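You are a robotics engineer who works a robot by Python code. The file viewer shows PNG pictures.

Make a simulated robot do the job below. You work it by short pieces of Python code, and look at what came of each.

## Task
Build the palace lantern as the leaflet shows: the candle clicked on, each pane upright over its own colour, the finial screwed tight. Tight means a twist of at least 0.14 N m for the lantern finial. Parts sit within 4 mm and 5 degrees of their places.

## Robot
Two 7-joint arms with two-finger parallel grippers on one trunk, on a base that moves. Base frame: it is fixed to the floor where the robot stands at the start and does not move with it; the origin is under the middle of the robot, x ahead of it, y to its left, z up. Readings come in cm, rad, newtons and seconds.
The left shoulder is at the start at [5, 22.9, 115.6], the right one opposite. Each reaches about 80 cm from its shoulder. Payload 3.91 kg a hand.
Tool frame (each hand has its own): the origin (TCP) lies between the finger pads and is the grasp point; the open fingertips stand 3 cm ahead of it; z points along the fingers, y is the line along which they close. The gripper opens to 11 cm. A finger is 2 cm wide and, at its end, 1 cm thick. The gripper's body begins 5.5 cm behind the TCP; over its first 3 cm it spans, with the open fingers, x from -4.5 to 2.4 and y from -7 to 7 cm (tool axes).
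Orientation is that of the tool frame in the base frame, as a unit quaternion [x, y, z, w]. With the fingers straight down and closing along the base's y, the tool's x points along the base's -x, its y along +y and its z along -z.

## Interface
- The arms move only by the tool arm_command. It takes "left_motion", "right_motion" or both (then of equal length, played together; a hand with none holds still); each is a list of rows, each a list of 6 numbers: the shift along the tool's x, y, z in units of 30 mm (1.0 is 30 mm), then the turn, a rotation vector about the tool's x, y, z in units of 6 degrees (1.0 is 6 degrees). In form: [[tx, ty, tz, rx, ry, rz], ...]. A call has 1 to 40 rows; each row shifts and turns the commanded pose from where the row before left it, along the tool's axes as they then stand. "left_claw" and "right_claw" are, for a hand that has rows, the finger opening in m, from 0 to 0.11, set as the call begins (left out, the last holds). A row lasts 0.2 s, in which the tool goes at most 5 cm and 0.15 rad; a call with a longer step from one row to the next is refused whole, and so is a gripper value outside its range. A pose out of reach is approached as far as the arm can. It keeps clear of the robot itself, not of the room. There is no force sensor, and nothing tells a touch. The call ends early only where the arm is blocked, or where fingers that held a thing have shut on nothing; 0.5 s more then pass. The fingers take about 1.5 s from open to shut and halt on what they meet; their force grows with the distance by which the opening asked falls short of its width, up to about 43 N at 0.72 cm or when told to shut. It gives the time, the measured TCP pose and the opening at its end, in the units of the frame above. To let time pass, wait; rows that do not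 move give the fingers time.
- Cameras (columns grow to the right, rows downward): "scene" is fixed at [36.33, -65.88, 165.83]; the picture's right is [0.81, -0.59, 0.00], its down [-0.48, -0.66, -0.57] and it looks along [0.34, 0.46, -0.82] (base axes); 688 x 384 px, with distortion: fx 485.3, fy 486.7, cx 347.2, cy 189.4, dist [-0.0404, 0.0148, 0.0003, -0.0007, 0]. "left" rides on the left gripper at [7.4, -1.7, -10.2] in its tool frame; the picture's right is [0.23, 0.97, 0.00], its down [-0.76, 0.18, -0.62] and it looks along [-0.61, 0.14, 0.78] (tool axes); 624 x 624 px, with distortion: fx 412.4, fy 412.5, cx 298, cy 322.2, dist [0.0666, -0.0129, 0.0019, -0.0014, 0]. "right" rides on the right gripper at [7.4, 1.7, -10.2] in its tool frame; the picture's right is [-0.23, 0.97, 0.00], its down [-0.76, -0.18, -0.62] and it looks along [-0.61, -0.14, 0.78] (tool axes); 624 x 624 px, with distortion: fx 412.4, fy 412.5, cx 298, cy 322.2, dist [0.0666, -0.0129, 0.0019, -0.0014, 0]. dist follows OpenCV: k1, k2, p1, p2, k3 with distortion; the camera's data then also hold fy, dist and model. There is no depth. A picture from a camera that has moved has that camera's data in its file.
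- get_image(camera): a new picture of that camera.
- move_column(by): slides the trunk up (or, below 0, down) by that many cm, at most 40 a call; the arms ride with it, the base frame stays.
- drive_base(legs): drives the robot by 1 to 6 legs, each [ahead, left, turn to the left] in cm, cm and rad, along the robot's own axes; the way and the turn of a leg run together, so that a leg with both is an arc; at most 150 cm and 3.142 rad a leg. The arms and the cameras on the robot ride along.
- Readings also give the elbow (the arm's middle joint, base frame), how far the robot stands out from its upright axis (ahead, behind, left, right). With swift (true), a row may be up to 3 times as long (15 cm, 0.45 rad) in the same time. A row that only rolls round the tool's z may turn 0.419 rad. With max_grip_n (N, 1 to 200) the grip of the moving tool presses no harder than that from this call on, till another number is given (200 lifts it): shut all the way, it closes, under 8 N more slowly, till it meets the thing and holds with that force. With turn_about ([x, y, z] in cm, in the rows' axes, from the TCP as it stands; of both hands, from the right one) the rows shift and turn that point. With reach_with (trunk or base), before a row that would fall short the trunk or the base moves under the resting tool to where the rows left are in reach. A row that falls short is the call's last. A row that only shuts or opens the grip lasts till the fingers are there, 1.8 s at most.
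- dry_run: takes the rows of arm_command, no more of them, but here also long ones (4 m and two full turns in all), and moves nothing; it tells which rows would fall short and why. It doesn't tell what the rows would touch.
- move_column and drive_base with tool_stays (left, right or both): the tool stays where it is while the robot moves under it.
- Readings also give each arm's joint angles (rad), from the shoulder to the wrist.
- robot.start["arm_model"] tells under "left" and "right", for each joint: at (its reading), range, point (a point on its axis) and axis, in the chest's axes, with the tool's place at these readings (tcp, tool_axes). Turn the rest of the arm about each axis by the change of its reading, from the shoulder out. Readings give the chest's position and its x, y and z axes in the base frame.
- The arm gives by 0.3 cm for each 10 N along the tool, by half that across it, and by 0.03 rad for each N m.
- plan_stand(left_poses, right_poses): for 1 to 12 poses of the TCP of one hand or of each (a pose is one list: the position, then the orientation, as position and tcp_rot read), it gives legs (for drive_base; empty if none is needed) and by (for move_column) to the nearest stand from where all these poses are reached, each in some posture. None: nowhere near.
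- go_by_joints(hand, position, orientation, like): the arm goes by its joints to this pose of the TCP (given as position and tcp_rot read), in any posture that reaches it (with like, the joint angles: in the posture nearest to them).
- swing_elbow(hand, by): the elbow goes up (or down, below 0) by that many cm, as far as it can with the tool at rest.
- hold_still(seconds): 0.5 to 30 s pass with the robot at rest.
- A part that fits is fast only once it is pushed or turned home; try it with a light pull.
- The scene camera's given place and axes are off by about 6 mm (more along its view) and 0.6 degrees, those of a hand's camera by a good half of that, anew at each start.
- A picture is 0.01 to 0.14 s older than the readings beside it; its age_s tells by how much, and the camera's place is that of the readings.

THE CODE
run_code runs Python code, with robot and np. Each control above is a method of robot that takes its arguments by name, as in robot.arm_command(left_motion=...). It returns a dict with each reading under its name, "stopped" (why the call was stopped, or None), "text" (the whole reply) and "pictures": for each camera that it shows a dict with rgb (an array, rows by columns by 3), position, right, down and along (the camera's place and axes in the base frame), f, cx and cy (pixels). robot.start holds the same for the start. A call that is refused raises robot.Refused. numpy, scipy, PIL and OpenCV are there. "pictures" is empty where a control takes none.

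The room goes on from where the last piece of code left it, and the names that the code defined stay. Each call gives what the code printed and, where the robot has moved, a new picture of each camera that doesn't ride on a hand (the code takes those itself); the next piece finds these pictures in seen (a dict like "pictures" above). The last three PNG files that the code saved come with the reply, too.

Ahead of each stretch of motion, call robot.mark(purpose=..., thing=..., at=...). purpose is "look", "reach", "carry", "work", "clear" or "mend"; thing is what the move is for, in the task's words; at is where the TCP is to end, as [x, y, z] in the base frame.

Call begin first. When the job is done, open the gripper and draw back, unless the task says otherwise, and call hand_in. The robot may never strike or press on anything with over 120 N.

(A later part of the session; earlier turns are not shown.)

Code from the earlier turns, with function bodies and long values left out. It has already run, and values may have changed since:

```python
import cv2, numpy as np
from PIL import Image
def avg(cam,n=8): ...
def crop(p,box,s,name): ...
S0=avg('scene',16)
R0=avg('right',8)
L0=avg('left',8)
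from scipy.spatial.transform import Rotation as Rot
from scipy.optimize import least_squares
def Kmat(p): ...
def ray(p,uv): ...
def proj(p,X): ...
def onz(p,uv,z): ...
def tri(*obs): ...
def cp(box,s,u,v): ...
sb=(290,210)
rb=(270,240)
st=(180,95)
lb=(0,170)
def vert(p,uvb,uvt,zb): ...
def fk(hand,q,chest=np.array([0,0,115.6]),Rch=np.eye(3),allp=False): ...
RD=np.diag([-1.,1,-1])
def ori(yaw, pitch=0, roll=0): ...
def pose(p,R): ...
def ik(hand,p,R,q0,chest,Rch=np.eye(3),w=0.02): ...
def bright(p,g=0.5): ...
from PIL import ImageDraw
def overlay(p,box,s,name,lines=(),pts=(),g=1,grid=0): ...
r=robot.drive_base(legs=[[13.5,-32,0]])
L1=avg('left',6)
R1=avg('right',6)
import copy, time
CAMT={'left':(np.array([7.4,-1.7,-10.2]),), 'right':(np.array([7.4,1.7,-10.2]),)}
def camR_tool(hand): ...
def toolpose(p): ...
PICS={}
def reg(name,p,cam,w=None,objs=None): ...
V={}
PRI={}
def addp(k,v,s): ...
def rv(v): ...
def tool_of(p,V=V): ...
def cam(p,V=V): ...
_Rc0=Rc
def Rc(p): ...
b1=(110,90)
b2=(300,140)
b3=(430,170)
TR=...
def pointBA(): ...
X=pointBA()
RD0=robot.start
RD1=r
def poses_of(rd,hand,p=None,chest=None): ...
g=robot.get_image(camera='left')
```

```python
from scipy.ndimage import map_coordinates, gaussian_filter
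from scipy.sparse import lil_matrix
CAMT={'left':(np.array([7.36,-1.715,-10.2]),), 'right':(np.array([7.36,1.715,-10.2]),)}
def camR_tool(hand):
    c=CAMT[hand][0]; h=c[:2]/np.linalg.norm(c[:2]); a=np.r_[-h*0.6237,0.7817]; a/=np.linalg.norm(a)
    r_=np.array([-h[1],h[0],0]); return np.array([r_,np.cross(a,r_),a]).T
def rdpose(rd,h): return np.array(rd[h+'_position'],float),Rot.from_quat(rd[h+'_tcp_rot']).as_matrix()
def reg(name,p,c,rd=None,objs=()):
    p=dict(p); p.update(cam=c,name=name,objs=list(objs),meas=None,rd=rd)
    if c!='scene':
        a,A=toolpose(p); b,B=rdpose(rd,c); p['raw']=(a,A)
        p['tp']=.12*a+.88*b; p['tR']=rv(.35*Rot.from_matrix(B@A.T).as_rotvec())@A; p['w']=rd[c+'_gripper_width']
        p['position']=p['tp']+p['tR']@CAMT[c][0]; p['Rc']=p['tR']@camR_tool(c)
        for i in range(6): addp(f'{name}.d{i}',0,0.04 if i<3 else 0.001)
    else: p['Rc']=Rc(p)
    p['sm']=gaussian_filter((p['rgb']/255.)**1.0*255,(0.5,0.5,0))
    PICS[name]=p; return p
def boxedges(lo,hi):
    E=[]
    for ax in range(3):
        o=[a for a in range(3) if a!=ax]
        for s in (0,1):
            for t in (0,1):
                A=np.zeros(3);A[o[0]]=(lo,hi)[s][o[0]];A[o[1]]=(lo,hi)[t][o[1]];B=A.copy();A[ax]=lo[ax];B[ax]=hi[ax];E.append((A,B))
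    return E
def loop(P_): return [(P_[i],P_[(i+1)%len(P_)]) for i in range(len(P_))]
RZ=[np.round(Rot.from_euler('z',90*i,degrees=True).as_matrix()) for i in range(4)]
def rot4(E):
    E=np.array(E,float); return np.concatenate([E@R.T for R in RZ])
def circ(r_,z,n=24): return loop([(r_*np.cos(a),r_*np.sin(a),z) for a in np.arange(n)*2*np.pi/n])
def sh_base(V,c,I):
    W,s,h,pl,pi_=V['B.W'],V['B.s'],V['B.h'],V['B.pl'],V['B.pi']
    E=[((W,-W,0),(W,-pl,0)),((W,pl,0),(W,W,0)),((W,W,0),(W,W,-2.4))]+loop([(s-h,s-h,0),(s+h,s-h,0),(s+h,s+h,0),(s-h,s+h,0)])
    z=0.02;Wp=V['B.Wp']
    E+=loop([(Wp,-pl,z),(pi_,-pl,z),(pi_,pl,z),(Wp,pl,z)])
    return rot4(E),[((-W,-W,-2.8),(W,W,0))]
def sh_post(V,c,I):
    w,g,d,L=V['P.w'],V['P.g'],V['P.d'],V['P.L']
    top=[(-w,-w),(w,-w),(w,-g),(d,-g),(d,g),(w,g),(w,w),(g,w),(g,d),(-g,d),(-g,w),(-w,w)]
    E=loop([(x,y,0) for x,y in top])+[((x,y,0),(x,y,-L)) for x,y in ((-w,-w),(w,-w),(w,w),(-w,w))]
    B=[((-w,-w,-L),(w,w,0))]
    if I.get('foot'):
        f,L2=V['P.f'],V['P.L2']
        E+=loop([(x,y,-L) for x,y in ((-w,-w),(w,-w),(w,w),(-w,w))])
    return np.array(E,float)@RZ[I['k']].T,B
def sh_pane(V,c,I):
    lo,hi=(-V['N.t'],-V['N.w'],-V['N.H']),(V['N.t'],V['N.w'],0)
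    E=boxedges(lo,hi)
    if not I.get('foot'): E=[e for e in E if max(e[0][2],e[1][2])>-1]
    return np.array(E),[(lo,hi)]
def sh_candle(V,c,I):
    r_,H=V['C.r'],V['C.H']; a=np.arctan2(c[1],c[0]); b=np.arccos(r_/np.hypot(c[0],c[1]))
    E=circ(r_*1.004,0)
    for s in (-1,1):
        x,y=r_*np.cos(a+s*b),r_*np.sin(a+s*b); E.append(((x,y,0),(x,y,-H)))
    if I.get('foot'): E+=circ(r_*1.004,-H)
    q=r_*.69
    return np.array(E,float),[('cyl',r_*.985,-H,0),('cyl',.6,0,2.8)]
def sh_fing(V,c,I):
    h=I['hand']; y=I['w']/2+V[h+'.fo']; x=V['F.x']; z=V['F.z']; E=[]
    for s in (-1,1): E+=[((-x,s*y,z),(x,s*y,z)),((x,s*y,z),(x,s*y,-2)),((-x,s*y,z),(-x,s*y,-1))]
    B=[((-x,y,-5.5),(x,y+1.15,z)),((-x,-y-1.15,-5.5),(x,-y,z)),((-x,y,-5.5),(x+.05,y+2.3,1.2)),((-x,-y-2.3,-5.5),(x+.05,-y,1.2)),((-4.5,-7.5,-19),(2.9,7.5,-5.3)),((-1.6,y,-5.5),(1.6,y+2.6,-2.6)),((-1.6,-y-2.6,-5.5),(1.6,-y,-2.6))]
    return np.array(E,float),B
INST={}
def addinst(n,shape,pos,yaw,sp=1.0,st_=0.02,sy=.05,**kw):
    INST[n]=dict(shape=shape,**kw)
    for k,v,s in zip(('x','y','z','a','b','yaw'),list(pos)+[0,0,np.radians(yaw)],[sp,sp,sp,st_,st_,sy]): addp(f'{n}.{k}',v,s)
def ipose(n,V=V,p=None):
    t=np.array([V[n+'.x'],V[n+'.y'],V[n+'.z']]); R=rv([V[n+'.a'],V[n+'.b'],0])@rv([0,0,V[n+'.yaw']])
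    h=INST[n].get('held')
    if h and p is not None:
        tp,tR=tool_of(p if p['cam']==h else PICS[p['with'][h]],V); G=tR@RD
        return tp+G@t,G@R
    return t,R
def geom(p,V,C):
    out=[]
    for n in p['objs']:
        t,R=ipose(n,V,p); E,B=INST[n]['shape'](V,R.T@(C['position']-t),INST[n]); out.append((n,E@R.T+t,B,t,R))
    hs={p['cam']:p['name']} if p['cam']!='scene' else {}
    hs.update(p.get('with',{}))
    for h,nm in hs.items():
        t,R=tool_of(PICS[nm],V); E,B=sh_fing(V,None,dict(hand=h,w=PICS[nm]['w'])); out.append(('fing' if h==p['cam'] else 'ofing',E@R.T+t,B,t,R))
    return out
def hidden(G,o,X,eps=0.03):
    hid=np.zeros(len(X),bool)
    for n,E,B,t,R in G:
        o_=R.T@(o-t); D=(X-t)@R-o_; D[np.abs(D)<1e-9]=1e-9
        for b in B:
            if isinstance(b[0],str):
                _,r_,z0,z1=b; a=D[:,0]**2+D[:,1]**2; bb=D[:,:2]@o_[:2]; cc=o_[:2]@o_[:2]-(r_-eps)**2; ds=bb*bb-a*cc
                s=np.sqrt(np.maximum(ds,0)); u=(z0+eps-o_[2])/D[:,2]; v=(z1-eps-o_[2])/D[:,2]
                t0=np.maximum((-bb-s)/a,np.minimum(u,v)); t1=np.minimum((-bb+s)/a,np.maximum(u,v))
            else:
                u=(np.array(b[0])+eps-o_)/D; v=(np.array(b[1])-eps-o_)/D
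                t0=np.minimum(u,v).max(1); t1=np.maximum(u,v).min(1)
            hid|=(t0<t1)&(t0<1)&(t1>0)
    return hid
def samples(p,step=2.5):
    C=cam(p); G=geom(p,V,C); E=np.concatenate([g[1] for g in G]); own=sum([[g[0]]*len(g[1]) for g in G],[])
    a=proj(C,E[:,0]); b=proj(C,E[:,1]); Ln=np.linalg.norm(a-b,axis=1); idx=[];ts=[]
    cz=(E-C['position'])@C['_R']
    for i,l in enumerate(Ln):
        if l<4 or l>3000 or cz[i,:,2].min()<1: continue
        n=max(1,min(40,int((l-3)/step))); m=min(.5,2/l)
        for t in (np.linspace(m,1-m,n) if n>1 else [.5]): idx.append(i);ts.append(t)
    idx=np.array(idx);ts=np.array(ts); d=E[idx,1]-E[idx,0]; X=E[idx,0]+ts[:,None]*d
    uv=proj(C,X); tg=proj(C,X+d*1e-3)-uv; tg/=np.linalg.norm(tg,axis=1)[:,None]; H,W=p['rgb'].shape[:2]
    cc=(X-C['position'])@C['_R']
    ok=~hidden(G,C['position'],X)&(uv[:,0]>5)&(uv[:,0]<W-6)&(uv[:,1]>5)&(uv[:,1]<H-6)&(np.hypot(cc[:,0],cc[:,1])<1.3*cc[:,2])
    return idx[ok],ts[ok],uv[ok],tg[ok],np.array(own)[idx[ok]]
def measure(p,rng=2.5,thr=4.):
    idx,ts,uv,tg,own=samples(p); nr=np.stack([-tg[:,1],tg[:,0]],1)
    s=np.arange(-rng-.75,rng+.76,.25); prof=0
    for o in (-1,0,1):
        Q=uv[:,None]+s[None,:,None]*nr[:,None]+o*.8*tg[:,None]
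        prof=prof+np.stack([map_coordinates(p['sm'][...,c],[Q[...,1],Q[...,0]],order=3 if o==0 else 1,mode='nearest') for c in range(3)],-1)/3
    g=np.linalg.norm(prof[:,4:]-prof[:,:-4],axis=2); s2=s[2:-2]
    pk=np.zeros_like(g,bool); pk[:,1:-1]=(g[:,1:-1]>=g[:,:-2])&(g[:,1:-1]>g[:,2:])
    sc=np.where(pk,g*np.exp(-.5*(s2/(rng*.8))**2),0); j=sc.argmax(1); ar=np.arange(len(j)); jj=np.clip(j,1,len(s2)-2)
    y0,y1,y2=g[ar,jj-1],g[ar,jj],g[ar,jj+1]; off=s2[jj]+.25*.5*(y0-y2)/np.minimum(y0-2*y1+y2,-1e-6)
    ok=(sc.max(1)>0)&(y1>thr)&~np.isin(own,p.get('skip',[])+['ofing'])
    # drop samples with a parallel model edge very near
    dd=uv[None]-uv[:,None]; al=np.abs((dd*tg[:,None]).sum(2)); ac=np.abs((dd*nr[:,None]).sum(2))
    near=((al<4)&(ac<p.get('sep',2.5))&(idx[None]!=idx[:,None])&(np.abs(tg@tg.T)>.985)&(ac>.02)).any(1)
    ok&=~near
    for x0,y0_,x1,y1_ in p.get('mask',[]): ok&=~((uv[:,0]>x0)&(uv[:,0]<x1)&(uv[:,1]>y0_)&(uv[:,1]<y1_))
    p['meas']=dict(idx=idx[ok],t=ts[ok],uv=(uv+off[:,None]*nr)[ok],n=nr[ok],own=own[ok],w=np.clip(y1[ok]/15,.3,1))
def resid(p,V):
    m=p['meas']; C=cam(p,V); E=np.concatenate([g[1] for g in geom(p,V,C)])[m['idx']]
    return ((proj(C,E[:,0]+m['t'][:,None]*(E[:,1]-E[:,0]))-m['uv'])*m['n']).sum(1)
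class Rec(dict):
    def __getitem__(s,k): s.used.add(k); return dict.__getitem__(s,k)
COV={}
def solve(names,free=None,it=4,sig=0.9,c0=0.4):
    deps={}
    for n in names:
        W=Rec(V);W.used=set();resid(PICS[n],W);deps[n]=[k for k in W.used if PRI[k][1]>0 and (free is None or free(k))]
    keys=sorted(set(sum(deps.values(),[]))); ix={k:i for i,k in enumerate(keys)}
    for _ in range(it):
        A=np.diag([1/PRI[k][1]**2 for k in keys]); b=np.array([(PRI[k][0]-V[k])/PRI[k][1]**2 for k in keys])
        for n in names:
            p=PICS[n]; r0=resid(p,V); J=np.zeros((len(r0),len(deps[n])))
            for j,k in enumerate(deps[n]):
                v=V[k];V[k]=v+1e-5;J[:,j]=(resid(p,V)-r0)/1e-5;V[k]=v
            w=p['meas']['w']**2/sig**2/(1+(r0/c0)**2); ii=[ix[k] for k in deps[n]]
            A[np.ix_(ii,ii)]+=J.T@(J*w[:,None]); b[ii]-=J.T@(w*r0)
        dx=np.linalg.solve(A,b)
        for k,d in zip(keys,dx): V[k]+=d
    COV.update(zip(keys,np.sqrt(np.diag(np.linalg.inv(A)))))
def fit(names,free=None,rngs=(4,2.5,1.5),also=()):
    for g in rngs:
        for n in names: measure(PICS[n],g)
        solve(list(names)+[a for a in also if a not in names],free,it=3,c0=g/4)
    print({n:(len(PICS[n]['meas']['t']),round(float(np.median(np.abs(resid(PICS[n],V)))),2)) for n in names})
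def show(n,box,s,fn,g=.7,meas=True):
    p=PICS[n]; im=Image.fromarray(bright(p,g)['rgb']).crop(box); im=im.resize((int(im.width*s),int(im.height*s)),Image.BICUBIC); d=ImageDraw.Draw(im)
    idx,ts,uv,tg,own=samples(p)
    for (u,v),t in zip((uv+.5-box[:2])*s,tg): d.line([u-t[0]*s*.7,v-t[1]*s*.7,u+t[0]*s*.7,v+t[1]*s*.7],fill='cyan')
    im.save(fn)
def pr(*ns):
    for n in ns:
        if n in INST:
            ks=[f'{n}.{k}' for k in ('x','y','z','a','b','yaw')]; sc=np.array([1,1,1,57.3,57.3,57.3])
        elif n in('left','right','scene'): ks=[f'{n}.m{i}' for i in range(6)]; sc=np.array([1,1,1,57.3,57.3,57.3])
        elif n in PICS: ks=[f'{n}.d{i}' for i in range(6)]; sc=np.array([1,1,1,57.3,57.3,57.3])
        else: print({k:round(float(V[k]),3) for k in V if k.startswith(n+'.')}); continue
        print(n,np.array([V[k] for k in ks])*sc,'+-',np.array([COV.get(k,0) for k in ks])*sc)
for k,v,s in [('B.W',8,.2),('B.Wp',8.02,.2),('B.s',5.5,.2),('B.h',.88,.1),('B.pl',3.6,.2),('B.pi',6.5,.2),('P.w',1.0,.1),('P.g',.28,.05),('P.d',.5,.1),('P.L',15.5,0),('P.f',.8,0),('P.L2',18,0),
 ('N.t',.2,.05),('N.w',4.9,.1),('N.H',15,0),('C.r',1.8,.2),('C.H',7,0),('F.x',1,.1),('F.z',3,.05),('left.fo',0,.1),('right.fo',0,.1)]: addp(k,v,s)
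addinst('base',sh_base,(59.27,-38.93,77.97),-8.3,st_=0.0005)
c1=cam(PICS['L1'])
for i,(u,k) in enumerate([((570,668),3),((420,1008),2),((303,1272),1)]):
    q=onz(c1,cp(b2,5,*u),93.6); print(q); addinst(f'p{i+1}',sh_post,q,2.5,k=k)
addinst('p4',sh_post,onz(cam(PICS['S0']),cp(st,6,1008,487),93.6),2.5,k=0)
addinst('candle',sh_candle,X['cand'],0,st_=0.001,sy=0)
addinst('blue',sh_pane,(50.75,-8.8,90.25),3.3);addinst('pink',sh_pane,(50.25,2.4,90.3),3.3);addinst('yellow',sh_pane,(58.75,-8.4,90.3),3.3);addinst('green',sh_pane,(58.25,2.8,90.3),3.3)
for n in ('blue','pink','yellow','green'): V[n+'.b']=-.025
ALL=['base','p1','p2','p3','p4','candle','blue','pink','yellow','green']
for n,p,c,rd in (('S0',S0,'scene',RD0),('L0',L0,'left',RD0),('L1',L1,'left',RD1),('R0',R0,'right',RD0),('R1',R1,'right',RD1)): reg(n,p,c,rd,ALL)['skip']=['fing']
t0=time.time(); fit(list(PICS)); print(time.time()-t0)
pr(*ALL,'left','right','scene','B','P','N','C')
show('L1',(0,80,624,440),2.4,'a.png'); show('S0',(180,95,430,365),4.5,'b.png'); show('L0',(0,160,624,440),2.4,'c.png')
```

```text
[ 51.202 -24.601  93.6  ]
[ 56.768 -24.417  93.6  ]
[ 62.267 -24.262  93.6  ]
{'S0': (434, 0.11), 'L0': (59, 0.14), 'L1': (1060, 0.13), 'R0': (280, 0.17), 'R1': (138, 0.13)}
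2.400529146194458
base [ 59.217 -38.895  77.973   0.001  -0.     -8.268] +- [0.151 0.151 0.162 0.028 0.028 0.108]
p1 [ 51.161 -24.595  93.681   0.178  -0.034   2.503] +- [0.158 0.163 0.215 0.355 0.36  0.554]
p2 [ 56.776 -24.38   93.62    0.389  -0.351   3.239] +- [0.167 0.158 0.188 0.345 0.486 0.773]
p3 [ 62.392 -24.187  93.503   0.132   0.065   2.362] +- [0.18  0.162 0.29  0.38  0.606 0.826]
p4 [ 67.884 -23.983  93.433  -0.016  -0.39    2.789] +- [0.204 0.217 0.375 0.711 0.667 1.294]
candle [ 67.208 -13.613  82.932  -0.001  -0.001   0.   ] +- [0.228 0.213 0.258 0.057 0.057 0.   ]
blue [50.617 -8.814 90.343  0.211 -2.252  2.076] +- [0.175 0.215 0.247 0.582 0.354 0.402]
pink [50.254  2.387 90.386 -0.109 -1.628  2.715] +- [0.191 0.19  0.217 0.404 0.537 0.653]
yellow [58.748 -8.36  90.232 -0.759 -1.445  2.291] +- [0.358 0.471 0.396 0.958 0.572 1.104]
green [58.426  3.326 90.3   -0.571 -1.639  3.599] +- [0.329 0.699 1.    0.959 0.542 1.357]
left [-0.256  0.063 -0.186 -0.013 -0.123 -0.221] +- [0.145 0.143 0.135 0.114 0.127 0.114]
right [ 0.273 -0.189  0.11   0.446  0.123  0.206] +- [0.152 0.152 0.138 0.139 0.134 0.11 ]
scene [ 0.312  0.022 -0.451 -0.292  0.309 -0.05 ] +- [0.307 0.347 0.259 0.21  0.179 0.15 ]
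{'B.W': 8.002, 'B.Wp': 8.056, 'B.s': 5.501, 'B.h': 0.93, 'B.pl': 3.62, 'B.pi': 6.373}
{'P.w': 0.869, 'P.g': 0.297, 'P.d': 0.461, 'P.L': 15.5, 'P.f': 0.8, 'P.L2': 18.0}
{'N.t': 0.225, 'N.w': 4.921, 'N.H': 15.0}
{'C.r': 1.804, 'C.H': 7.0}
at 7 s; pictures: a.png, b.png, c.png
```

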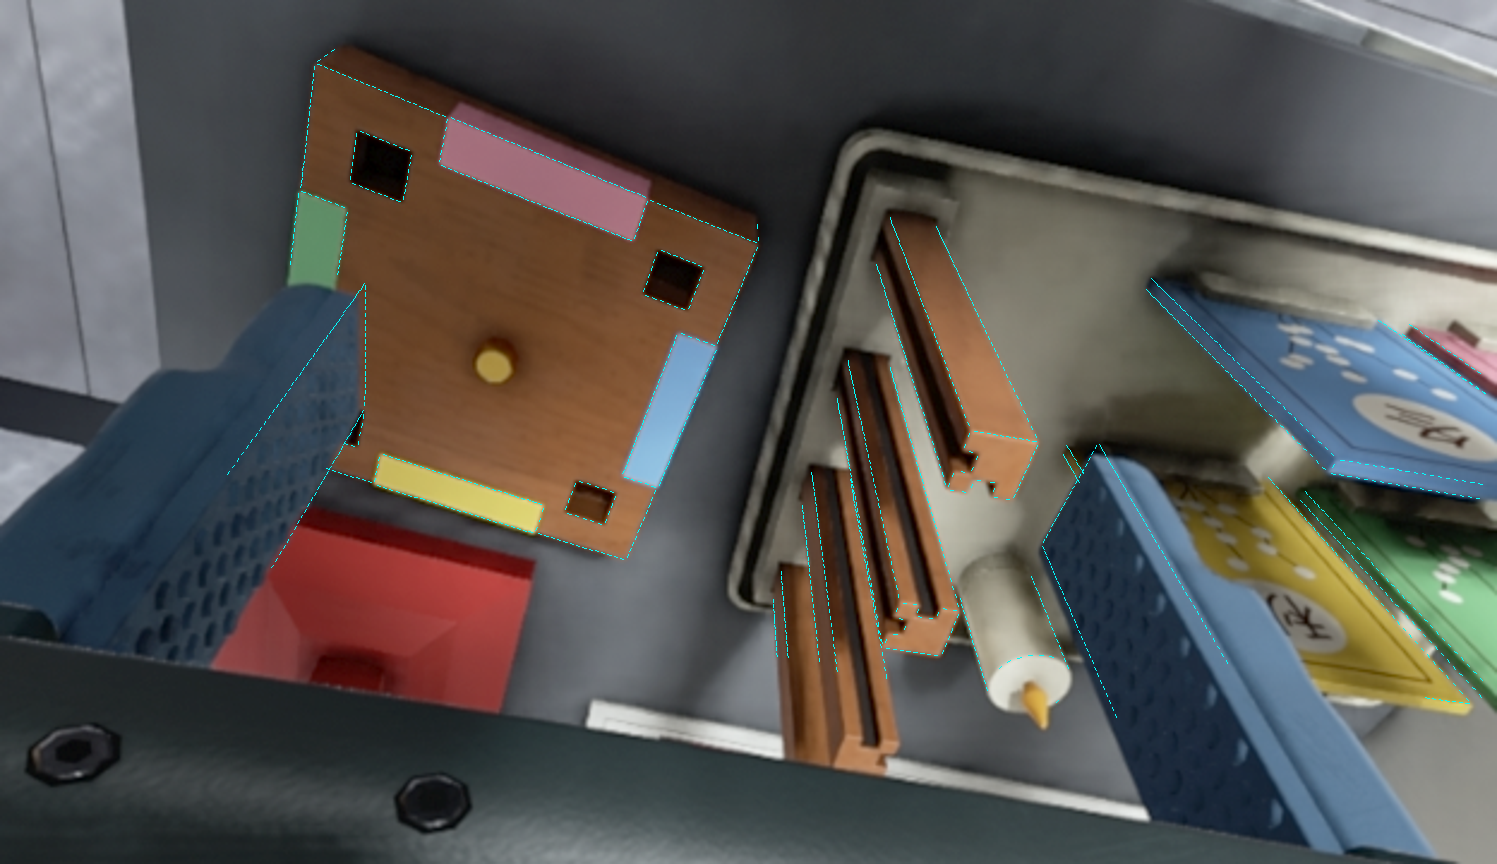

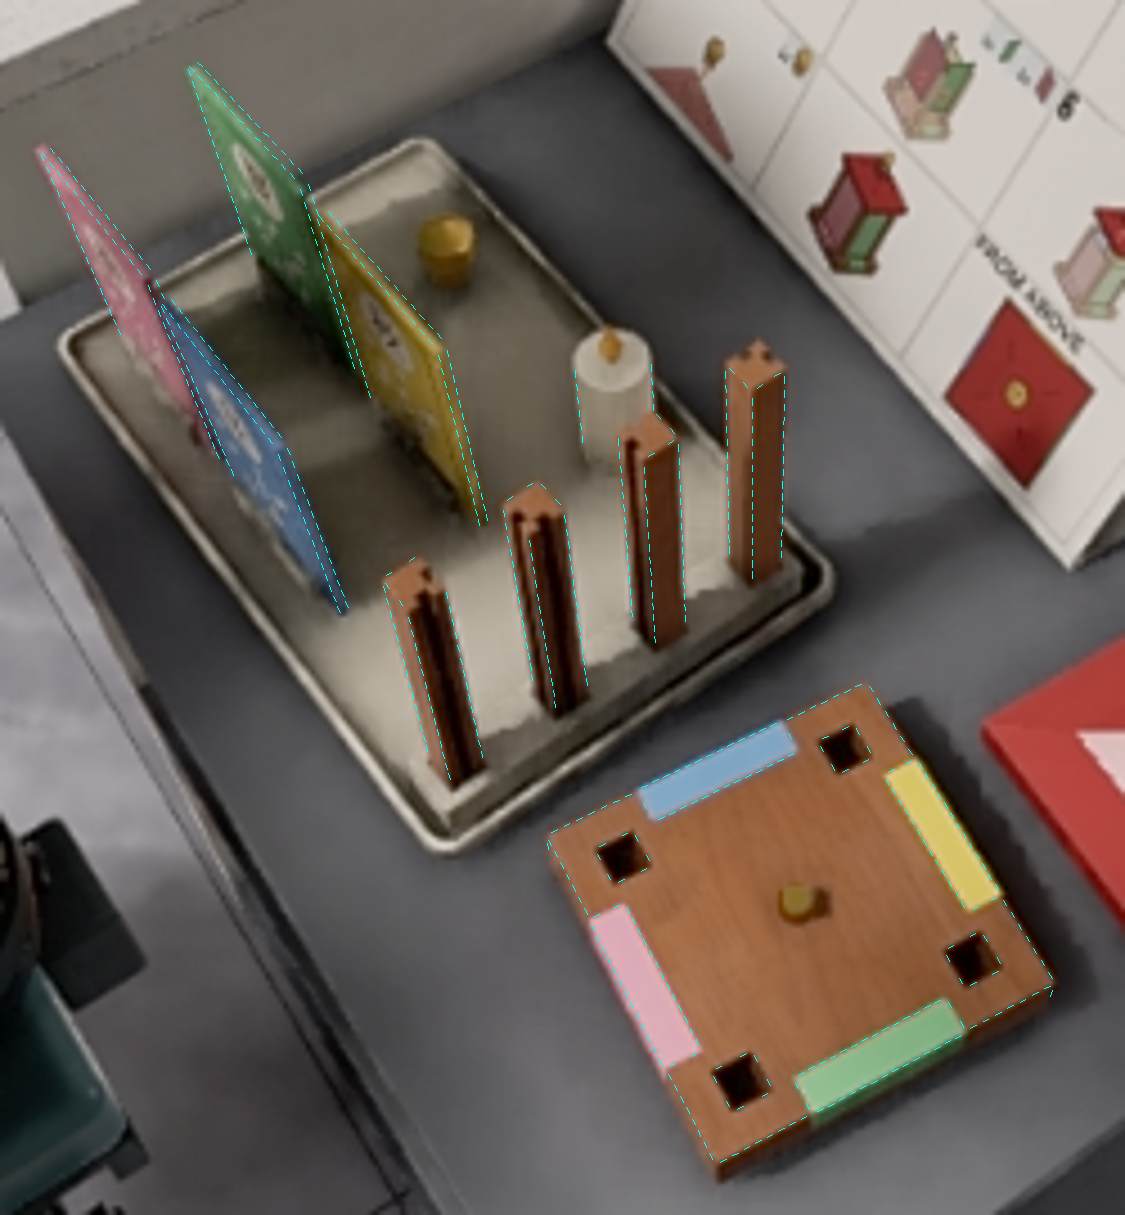

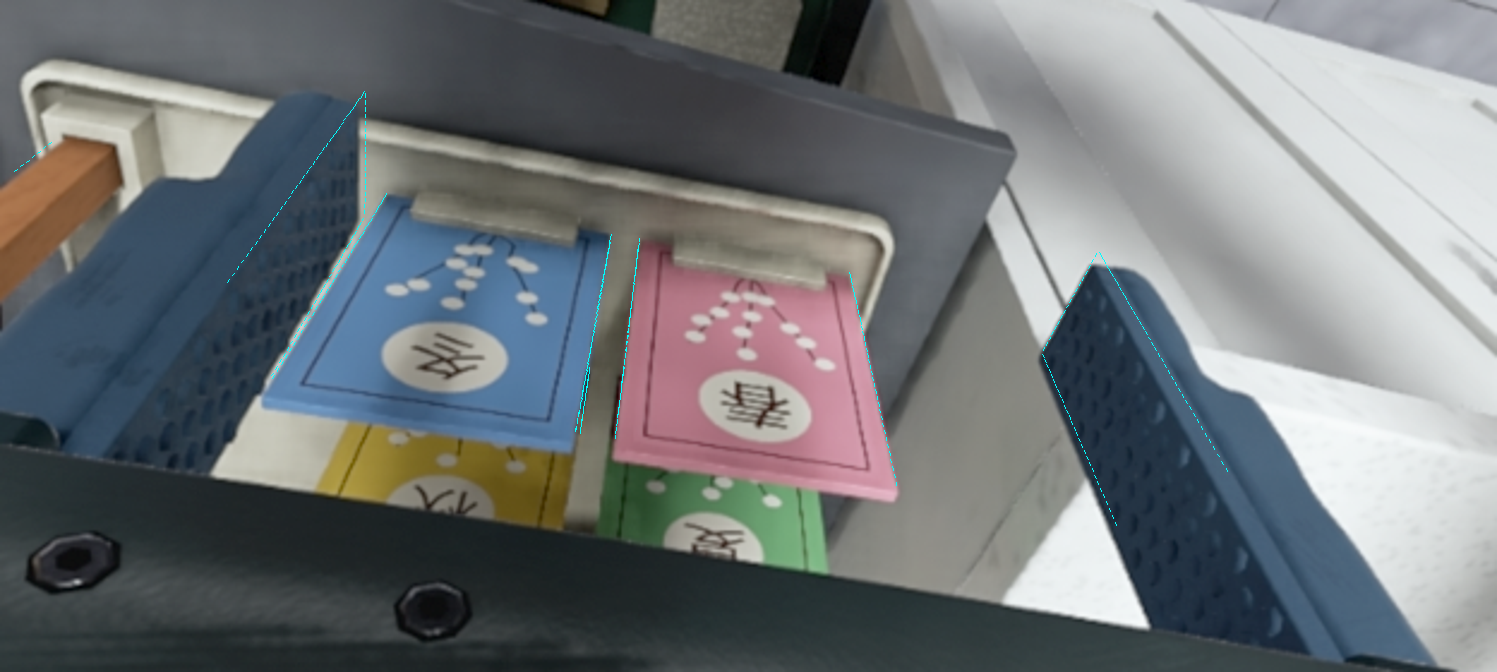

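```python
def sh_fing(V,c,I):
    h=I['hand']; y=I['w']/2+V[h+'.fo']; x=V['F.x']; x2=V['F.x2']; z=V['F.z']; E=[]
    for s in (-1,1): E+=[((-x,s*y,z),(x,s*y,z)),((x,s*y,z),(x2,s*y,-2)),((-x,s*y,z),(-x2,s*y,-2))]
    xx=min(x,x2)
    B=[((-xx,y,-5.5),(xx,y+1.3,z)),((-xx,-y-1.3,-5.5),(xx,-y,z)),((-xx,y+.2,-5.5),(xx+.1,y+2.3,1.2)),((-xx,-y-2.3,-5.5),(xx+.1,-y-.2,1.2)),((-4.5,-7.5,-19),(2.45,7.5,-5.45)),((-1.6,y,-5.5),(1.6,y+2.6,-2.6)),((-1.6,-y-2.6,-5.5),(1.6,-y,-2.6))]
    return np.array(E,float),B
addp('F.x',.9,.2);addp('F.x2',.95,.2);addp('F.z',3,.1);V['F.z']=2.92
for n in PICS: PICS[n]['skip']=[]
fit(list(PICS),rngs=(5,3,2,1.5))
pr(*ALL,'left','right','scene','B','P','N','C','F'); print(V['left.fo'],V['right.fo'])
show('L0',(0,160,624,460),2.4,'a.png',g=.55);show('R0',(0,160,624,460),2.4,'b.png',g=.7)
```

```text
{'S0': (431, 0.11), 'L0': (415, 0.13), 'L1': (1293, 0.13), 'R0': (569, 0.15), 'R1': (333, 0.13)}
base [ 59.165 -38.846  77.966  -0.001  -0.002  -8.283] +- [0.089 0.047 0.134 0.028 0.028 0.078]
p1 [ 51.144 -24.491  93.52    0.239  -0.303   2.401] +- [0.104 0.081 0.185 0.316 0.334 0.549]
p2 [ 56.799 -24.254  93.435   0.157  -0.261   3.447] +- [0.118 0.072 0.159 0.331 0.494 0.763]
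p3 [ 62.384 -24.087  93.4    -0.     -0.005   2.143] +- [0.131 0.07  0.157 0.29  0.582 0.653]
p4 [ 67.887 -23.918  93.355  -0.004  -0.378   2.622] +- [0.145 0.09  0.294 0.392 0.615 0.908]
candle [ 67.227 -13.528  82.793  -0.002  -0.001   0.   ] +- [0.184 0.151 0.229 0.057 0.057 0.   ]
blue [50.558 -8.796 90.272  0.154 -2.343  1.868] +- [0.085 0.092 0.133 0.242 0.183 0.253]
pink [50.191  2.441 90.248 -0.005 -2.104  2.098] +- [0.14  0.118 0.177 0.324 0.445 0.322]
yellow [58.594 -8.462 90.237 -0.45  -1.773  2.105] +- [0.107 0.128 0.157 0.753 0.458 0.573]
green [58.165  2.781 90.296 -0.628 -1.719  2.067] +- [0.136 0.149 0.999 0.868 0.505 0.607]
left [-0.136 -0.081 -0.158 -0.076 -0.236 -0.304] +- [0.024 0.053 0.107 0.079 0.084 0.044]
right [ 0.322 -0.127  0.102  0.576  0.115  0.255] +- [0.021 0.053 0.106 0.069 0.074 0.051]
scene [ 0.216  0.07  -0.323 -0.275  0.344  0.009] +- [0.286 0.333 0.217 0.203 0.167 0.129]
{'B.W': 7.995, 'B.Wp': 8.052, 'B.s': 5.495, 'B.h': 0.929, 'B.pl': 3.617, 'B.pi': 6.369}
{'P.w': 0.872, 'P.g': 0.299, 'P.d': 0.463, 'P.L': 15.5, 'P.f': 0.8, 'P.L2': 18.0}
{'N.t': 0.23, 'N.w': 4.928, 'N.H': 15.0}
{'C.r': 1.806, 'C.H': 7.0}
{'F.x': 0.961, 'F.z': 2.973, 'F.x2': 0.955}
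-0.021004741250949463 0.0034947358534844868
at 7 s; pictures: a.png, b.png
```

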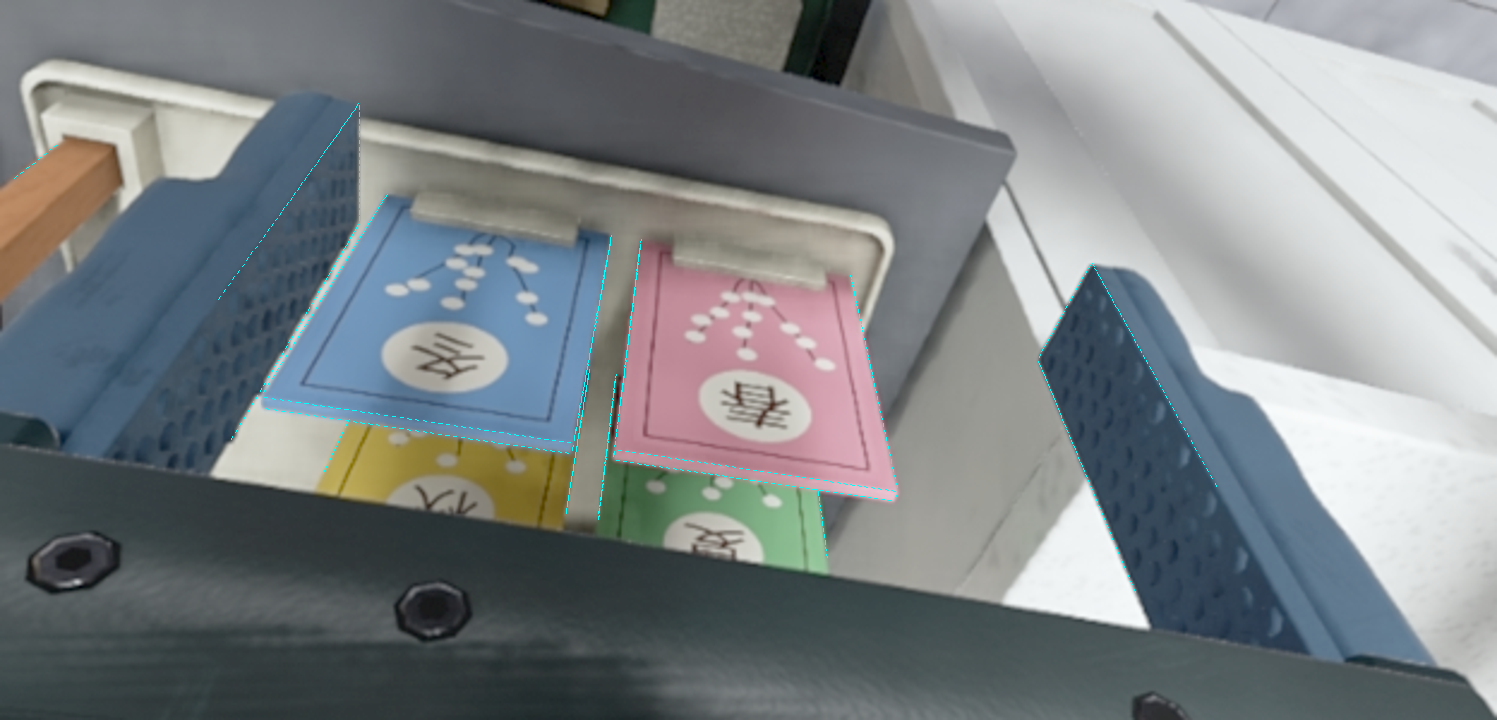

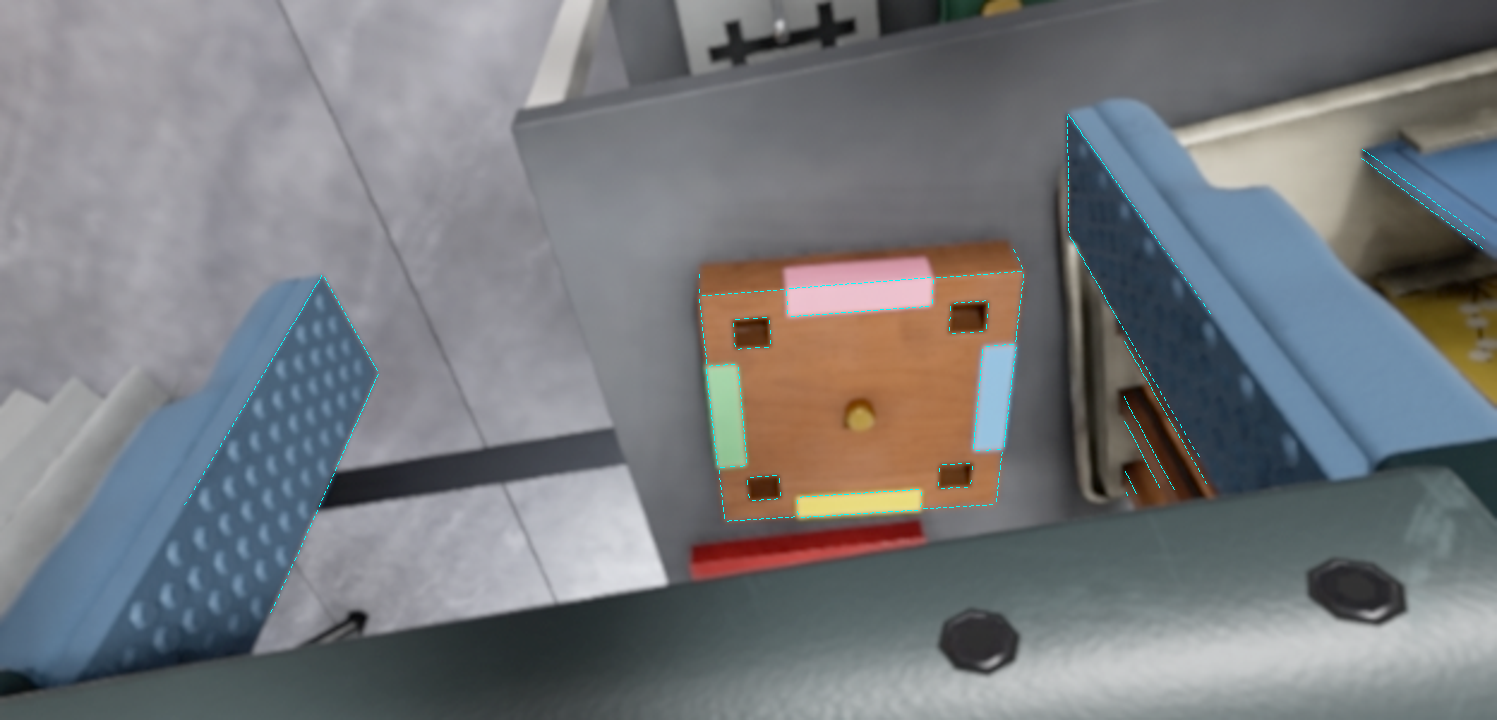

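```python
RDL=RD1
CMD={h:(rdpose(RD1,h)[0],ori(-0.1)) for h in ('left','right')}
def rlog(R): return Rot.from_matrix(R).as_rotvec()
def plan(hand,wps,acc=1.3,start=None):
    """wps: (pos,R,speed cm/row,blend radius)"""
    p0,R0_=start or CMD[hand]; Pn=[np.array(p0,float)];Rn=[R0_];sp=[];bl=[0]
    for w in wps:
        Pn.append(np.array(w[0],float)); Rn.append(Rn[-1] if w[1] is None else w[1]); sp.append(w[2] if len(w)>2 else 4.5); bl.append(w[3] if len(w)>3 else 3)
    KR=4.5/0.142
    Ls=[max(np.linalg.norm(Pn[i+1]-Pn[i]),KR*np.linalg.norm(rlog(Rn[i+1]@Rn[i].T)),1e-6) for i in range(len(sp))]
    S=np.r_[0,np.cumsum(Ls)]; bl[-1]=0
    for i in range(1,len(sp)): bl[i]=min(bl[i],Ls[i-1]-bl[i-1] if i>1 else Ls[0],Ls[i]*(.5 if i<len(sp)-1 else 1))
    def ramp(s,i):
        x=s-S[i];b=bl[i]
        return 0 if x<=-b else (x if x>=b else (x+b)**2/(4*b))
    def at(s):
        p=Pn[0].copy();R=Rn[0]
        for i in range(len(sp)):
            u=(ramp(s,i)-ramp(s,i+1))/Ls[i]; p+=u*(Pn[i+1]-Pn[i]); R=rv(u*rlog(Rn[i+1]@Rn[i].T))@R
        return p,R
    ss=np.linspace(0,S[-1],600); ds=ss[1]; v=np.array([sp[min(np.searchsorted(S,s,'right')-1,len(sp)-1)] for s in ss],float); v[0]=v[-1]=min(.25,v[0],v[-1])
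    for i in range(1,600): v[i]=min(v[i],np.sqrt(v[i-1]**2+2*acc*ds))
    for i in range(598,-1,-1): v[i]=min(v[i],np.sqrt(v[i+1]**2+2*acc*ds))
    T=np.r_[0,np.cumsum(2*ds/(v[1:]+v[:-1]))]; n=max(1,int(np.ceil(T[-1]-1e-3)))
    return [at(s) for s in np.interp(np.arange(1,n+1)*T[-1]/n,T,ss)]
def torows(start,poses):
    rows=[];p,R=start
    for q,Q in poses:
        rows.append([float(x) for x in np.r_[R.T@(q-p)/3,np.degrees(rlog(R.T@Q))/6]]); p,R=q,Q
    return rows
LOG=[]
def report(hand,r):
    p,R=rdpose(r,hand); c,C=CMD[hand]
    print(f"t={r['time']} {hand} pos",p,'err',p-c,'rot err mrad',np.round(rlog(R@C.T)*1000,1),'w',r[hand+'_gripper_width'],'q',r[hand+'_joint angles'],'elb',r[hand+'_elbow'],'chest z',r['chest position'][2],'STOP:'+str(r['stopped']) if r['stopped'] else '')
def go(hand,wps,claw=None,grip=None,dry=False,other=None,oclaw=None,quiet=False,**kw):
    global RDL
    PS={hand:plan(hand,wps) if wps else [CMD[hand]]}
    if other:
        oh='right' if hand=='left' else 'left'; PS[oh]=plan(oh,other); n=max(map(len,PS.values()))
        for h in PS: PS[h]+=[PS[h][-1]]*(n-len(PS[h]))
    a={h+'_motion':torows(CMD[h],ps) for h,ps in PS.items()}
    if dry:
        print(len(PS[hand]),'rows:',robot.dry_run(**a)['text']); return
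    if claw is not None: a[hand+'_claw']=claw/100
    if oclaw is not None: a[oh+'_claw']=oclaw/100
    if grip is not None: a['max_grip_n']=grip
    r=robot.arm_command(**a,**kw); RDL=r
    for h in PS:
        CMD[h]=PS[h][-1]; LOG.append((h,CMD[h],r))
        if not quiet or r['stopped']: report(h,r)
    if r['stopped']: print(r['text']); raise RuntimeError('stopped')
    return r
NP=[1]
def snap(c,objs,n=5,withh=None):
    NP[0]+=1; nm=c[0].upper()+str(NP[0]); p=reg(nm,avg(c,n),c,RDL,objs)
    if withh: p['with']=withh
    return nm
cx,cy=V['candle.x'],V['candle.y']
w=[((cx,cy,100.5),ori(20),4.5,4),((cx,cy,89.5),None,3)]
go('left',w,dry=True)
robot.mark(purpose='reach',thing='candle',at=[cx,cy,82.0])
r=go('left',w,claw=6.0); print(r['pictures'].keys())
n=snap('left',ALL); fit([n],also=list(PICS),rngs=(6,3,1.5)); pr('candle','left',n,'C')
show(n,(0,0,624,460),2.2,'a.png')
```

```text
13 rows: every row is in reach
t=10.5 left pos [ 67.52 -13.53  89.67] err [ 0.293 -0.002  0.17 ] rot err mrad [ 0.3 -2.  -3.3] w 5.98 q [1.496, 0.506, -1.674, 1.286, -1.599, 1.419, -2.007] elb [45.24, 5.9, 113.04] chest z 115.59 
dict_keys([])
{'L2': (326, 0.29)}
candle [ 67.172 -13.519  82.923  -0.001  -0.001   0.   ] +- [0.089 0.061 0.147 0.057 0.057 0.   ]
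left [-0.17  -0.101 -0.309 -0.137 -0.135 -0.324] +- [0.016 0.053 0.065 0.073 0.057 0.041]
L2 [-0.024  0.014  0.008  0.001  0.01   0.003] +- [0.034 0.033 0.038 0.057 0.057 0.056]
{'C.r': 1.81, 'C.H': 7.0}
at 10 s; pictures: scene, a.png
```

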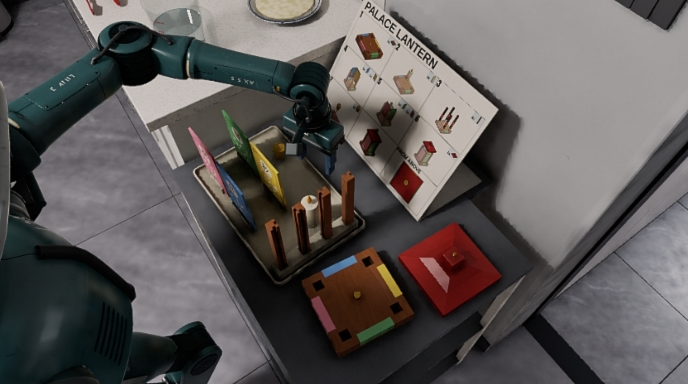

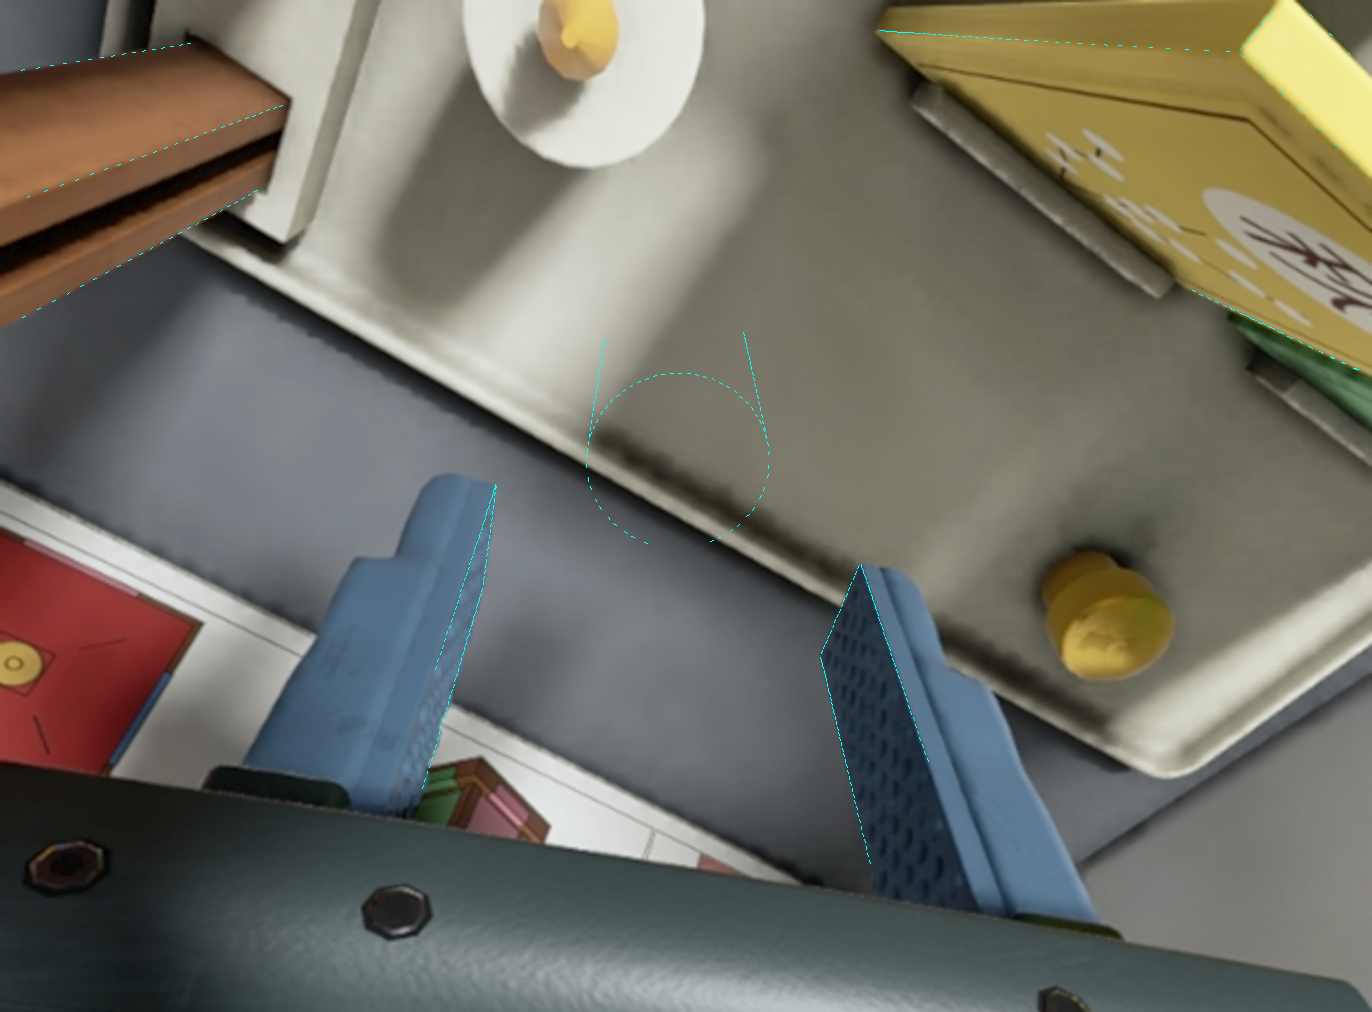

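```python
S2=avg('scene',12)
q=onz(cam(PICS['L2']),cp((0,0),2.2,583,30),82.8); print(q)
addinst('candle2',sh_candle,q,0,st_=0.001,sy=0); PRI['candle2.z']=(82.8,.15)
ALL=[a if a!='candle' else 'candle2' for a in ALL]
PICS['L2']['objs']=list(ALL)
reg('S2',S2,'scene',RDL,ALL)['with']={'left':'L2'}
fit(['L2','S2'],also=list(PICS),rngs=(6,3,1.5)); fit(list(PICS),rngs=(2,1.5))
pr(*ALL,'left','L2','C','N','P')
show('L2',(0,0,624,460),2.2,'a.png'); show('S2',(180,95,430,365),4.5,'b.png')
```

```text
[ 62.352 -18.466  82.8  ]
code13:53: RuntimeWarning: invalid value encountered in arccos
  r_,H=V['C.r'],V['C.H']; a=np.arctan2(c[1],c[0]); b=np.arccos(r_/np.hypot(c[0],c[1]))
Traceback (most recent call last):
  File "code16", line 8, in <module>
    fit(['L2','S2'],also=list(PICS),rngs=(6,3,1.5)); fit(list(PICS),rngs=(2,1.5))
    ~~~^^^^^^^^^^^^^^^^^^^^^^^^^^^^^^^^^^^^^^^^^^^^
  File "code13", line 153, in fit
    for n in names: measure(PICS[n],g)
                    ~~~~~~~^^^^^^^^^^^
  File "code13", line 113, in measure
    idx,ts,uv,tg,own=samples(p); nr=np.stack([-tg[:,1],tg[:,0]],1)
                     ~~~~~~~^^^
  File "code13", line 105, in samples
    n=max(1,min(40,int((l-3)/step))); m=min(.5,2/l)
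                   ~~~^^^^^^^^^^^^
ValueError: cannot convert float NaN to integer
at 10 s; pictures: none, as the robot has not moved
```

```python
def sh_candle(V,c,I):
    r_,H=V['C.r'],V['C.H']; a=np.arctan2(c[1],c[0]); b=np.arccos(min(1,r_/np.hypot(c[0],c[1])))
    E=circ(r_*1.004,0)
    for s in (-1,1):
        x,y=r_*np.cos(a+s*b),r_*np.sin(a+s*b); E.append(((x,y,0),(x,y,-H if np.hypot(c[0],c[1])>3 else -.001)))
    if I.get('foot'): E+=circ(r_*1.004,-H)
    return np.array(E,float),[('cyl',r_*.995,-H,0),('cyl',.6,0,2.8)]
for k in ('candle','candle2'): INST[k]['shape']=sh_candle
fit(['L2','S2'],also=list(PICS),rngs=(6,3,1.5)); fit(list(PICS),rngs=(2,1.5))
pr(*ALL,'left','L2','C','N','P')
show('L2',(0,0,624,460),2.2,'a.png'); show('S2',(180,95,430,365),4.5,'b.png')
```

```text
{'L2': (373, 0.24), 'S2': (417, 0.11)}
{'S0': (430, 0.11), 'L0': (426, 0.14), 'L1': (1292, 0.14), 'R0': (566, 0.15), 'R1': (335, 0.14), 'L2': (372, 0.25), 'S2': (416, 0.11)}
base [ 59.146 -38.837  78.028  -0.001  -0.003  -8.256] +- [0.054 0.036 0.106 0.028 0.028 0.071]
p1 [ 51.127 -24.456  93.538   0.17   -0.171   2.452] +- [0.073 0.06  0.149 0.269 0.278 0.54 ]
p2 [ 56.774 -24.233  93.504   0.17   -0.207   3.362] +- [0.082 0.054 0.127 0.291 0.411 0.748]
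p3 [ 62.389 -24.055  93.45   -0.017   0.127   2.079] +- [0.09  0.05  0.127 0.259 0.485 0.645]
p4 [ 67.948 -23.862  93.399  -0.097  -0.102   0.991] +- [0.058 0.043 0.196 0.17  0.209 0.284]
candle2 [ 62.287 -18.503  82.782  -0.     -0.      0.   ] +- [0.043 0.037 0.129 0.057 0.057 0.   ]
blue [50.494 -8.698 90.374  0.122 -2.386  1.786] +- [0.049 0.055 0.104 0.207 0.168 0.222]
pink [50.111  2.393 90.368 -0.143 -1.916  1.894] +- [0.102 0.085 0.141 0.288 0.361 0.283]
yellow [58.526 -8.463 90.286  0.318 -2.201  1.814] +- [0.034 0.046 0.095 0.155 0.102 0.109]
green [58.057  2.735 90.294 -0.549 -1.84   1.367] +- [0.101 0.12  0.999 0.838 0.47  0.397]
left [-0.169 -0.097 -0.316 -0.132 -0.134 -0.332] +- [0.016 0.051 0.063 0.073 0.057 0.04 ]
L2 [-0.022  0.008  0.01   0.001  0.009 -0.002] +- [0.035 0.034 0.038 0.057 0.057 0.056]
{'C.r': 1.804, 'C.H': 7.0}
{'N.t': 0.225, 'N.w': 5.006, 'N.H': 15.0}
{'P.w': 0.872, 'P.g': 0.3, 'P.d': 0.463, 'P.L': 15.5, 'P.f': 0.8, 'P.L2': 18.0}
at 10 s; pictures: a.png, b.png
```

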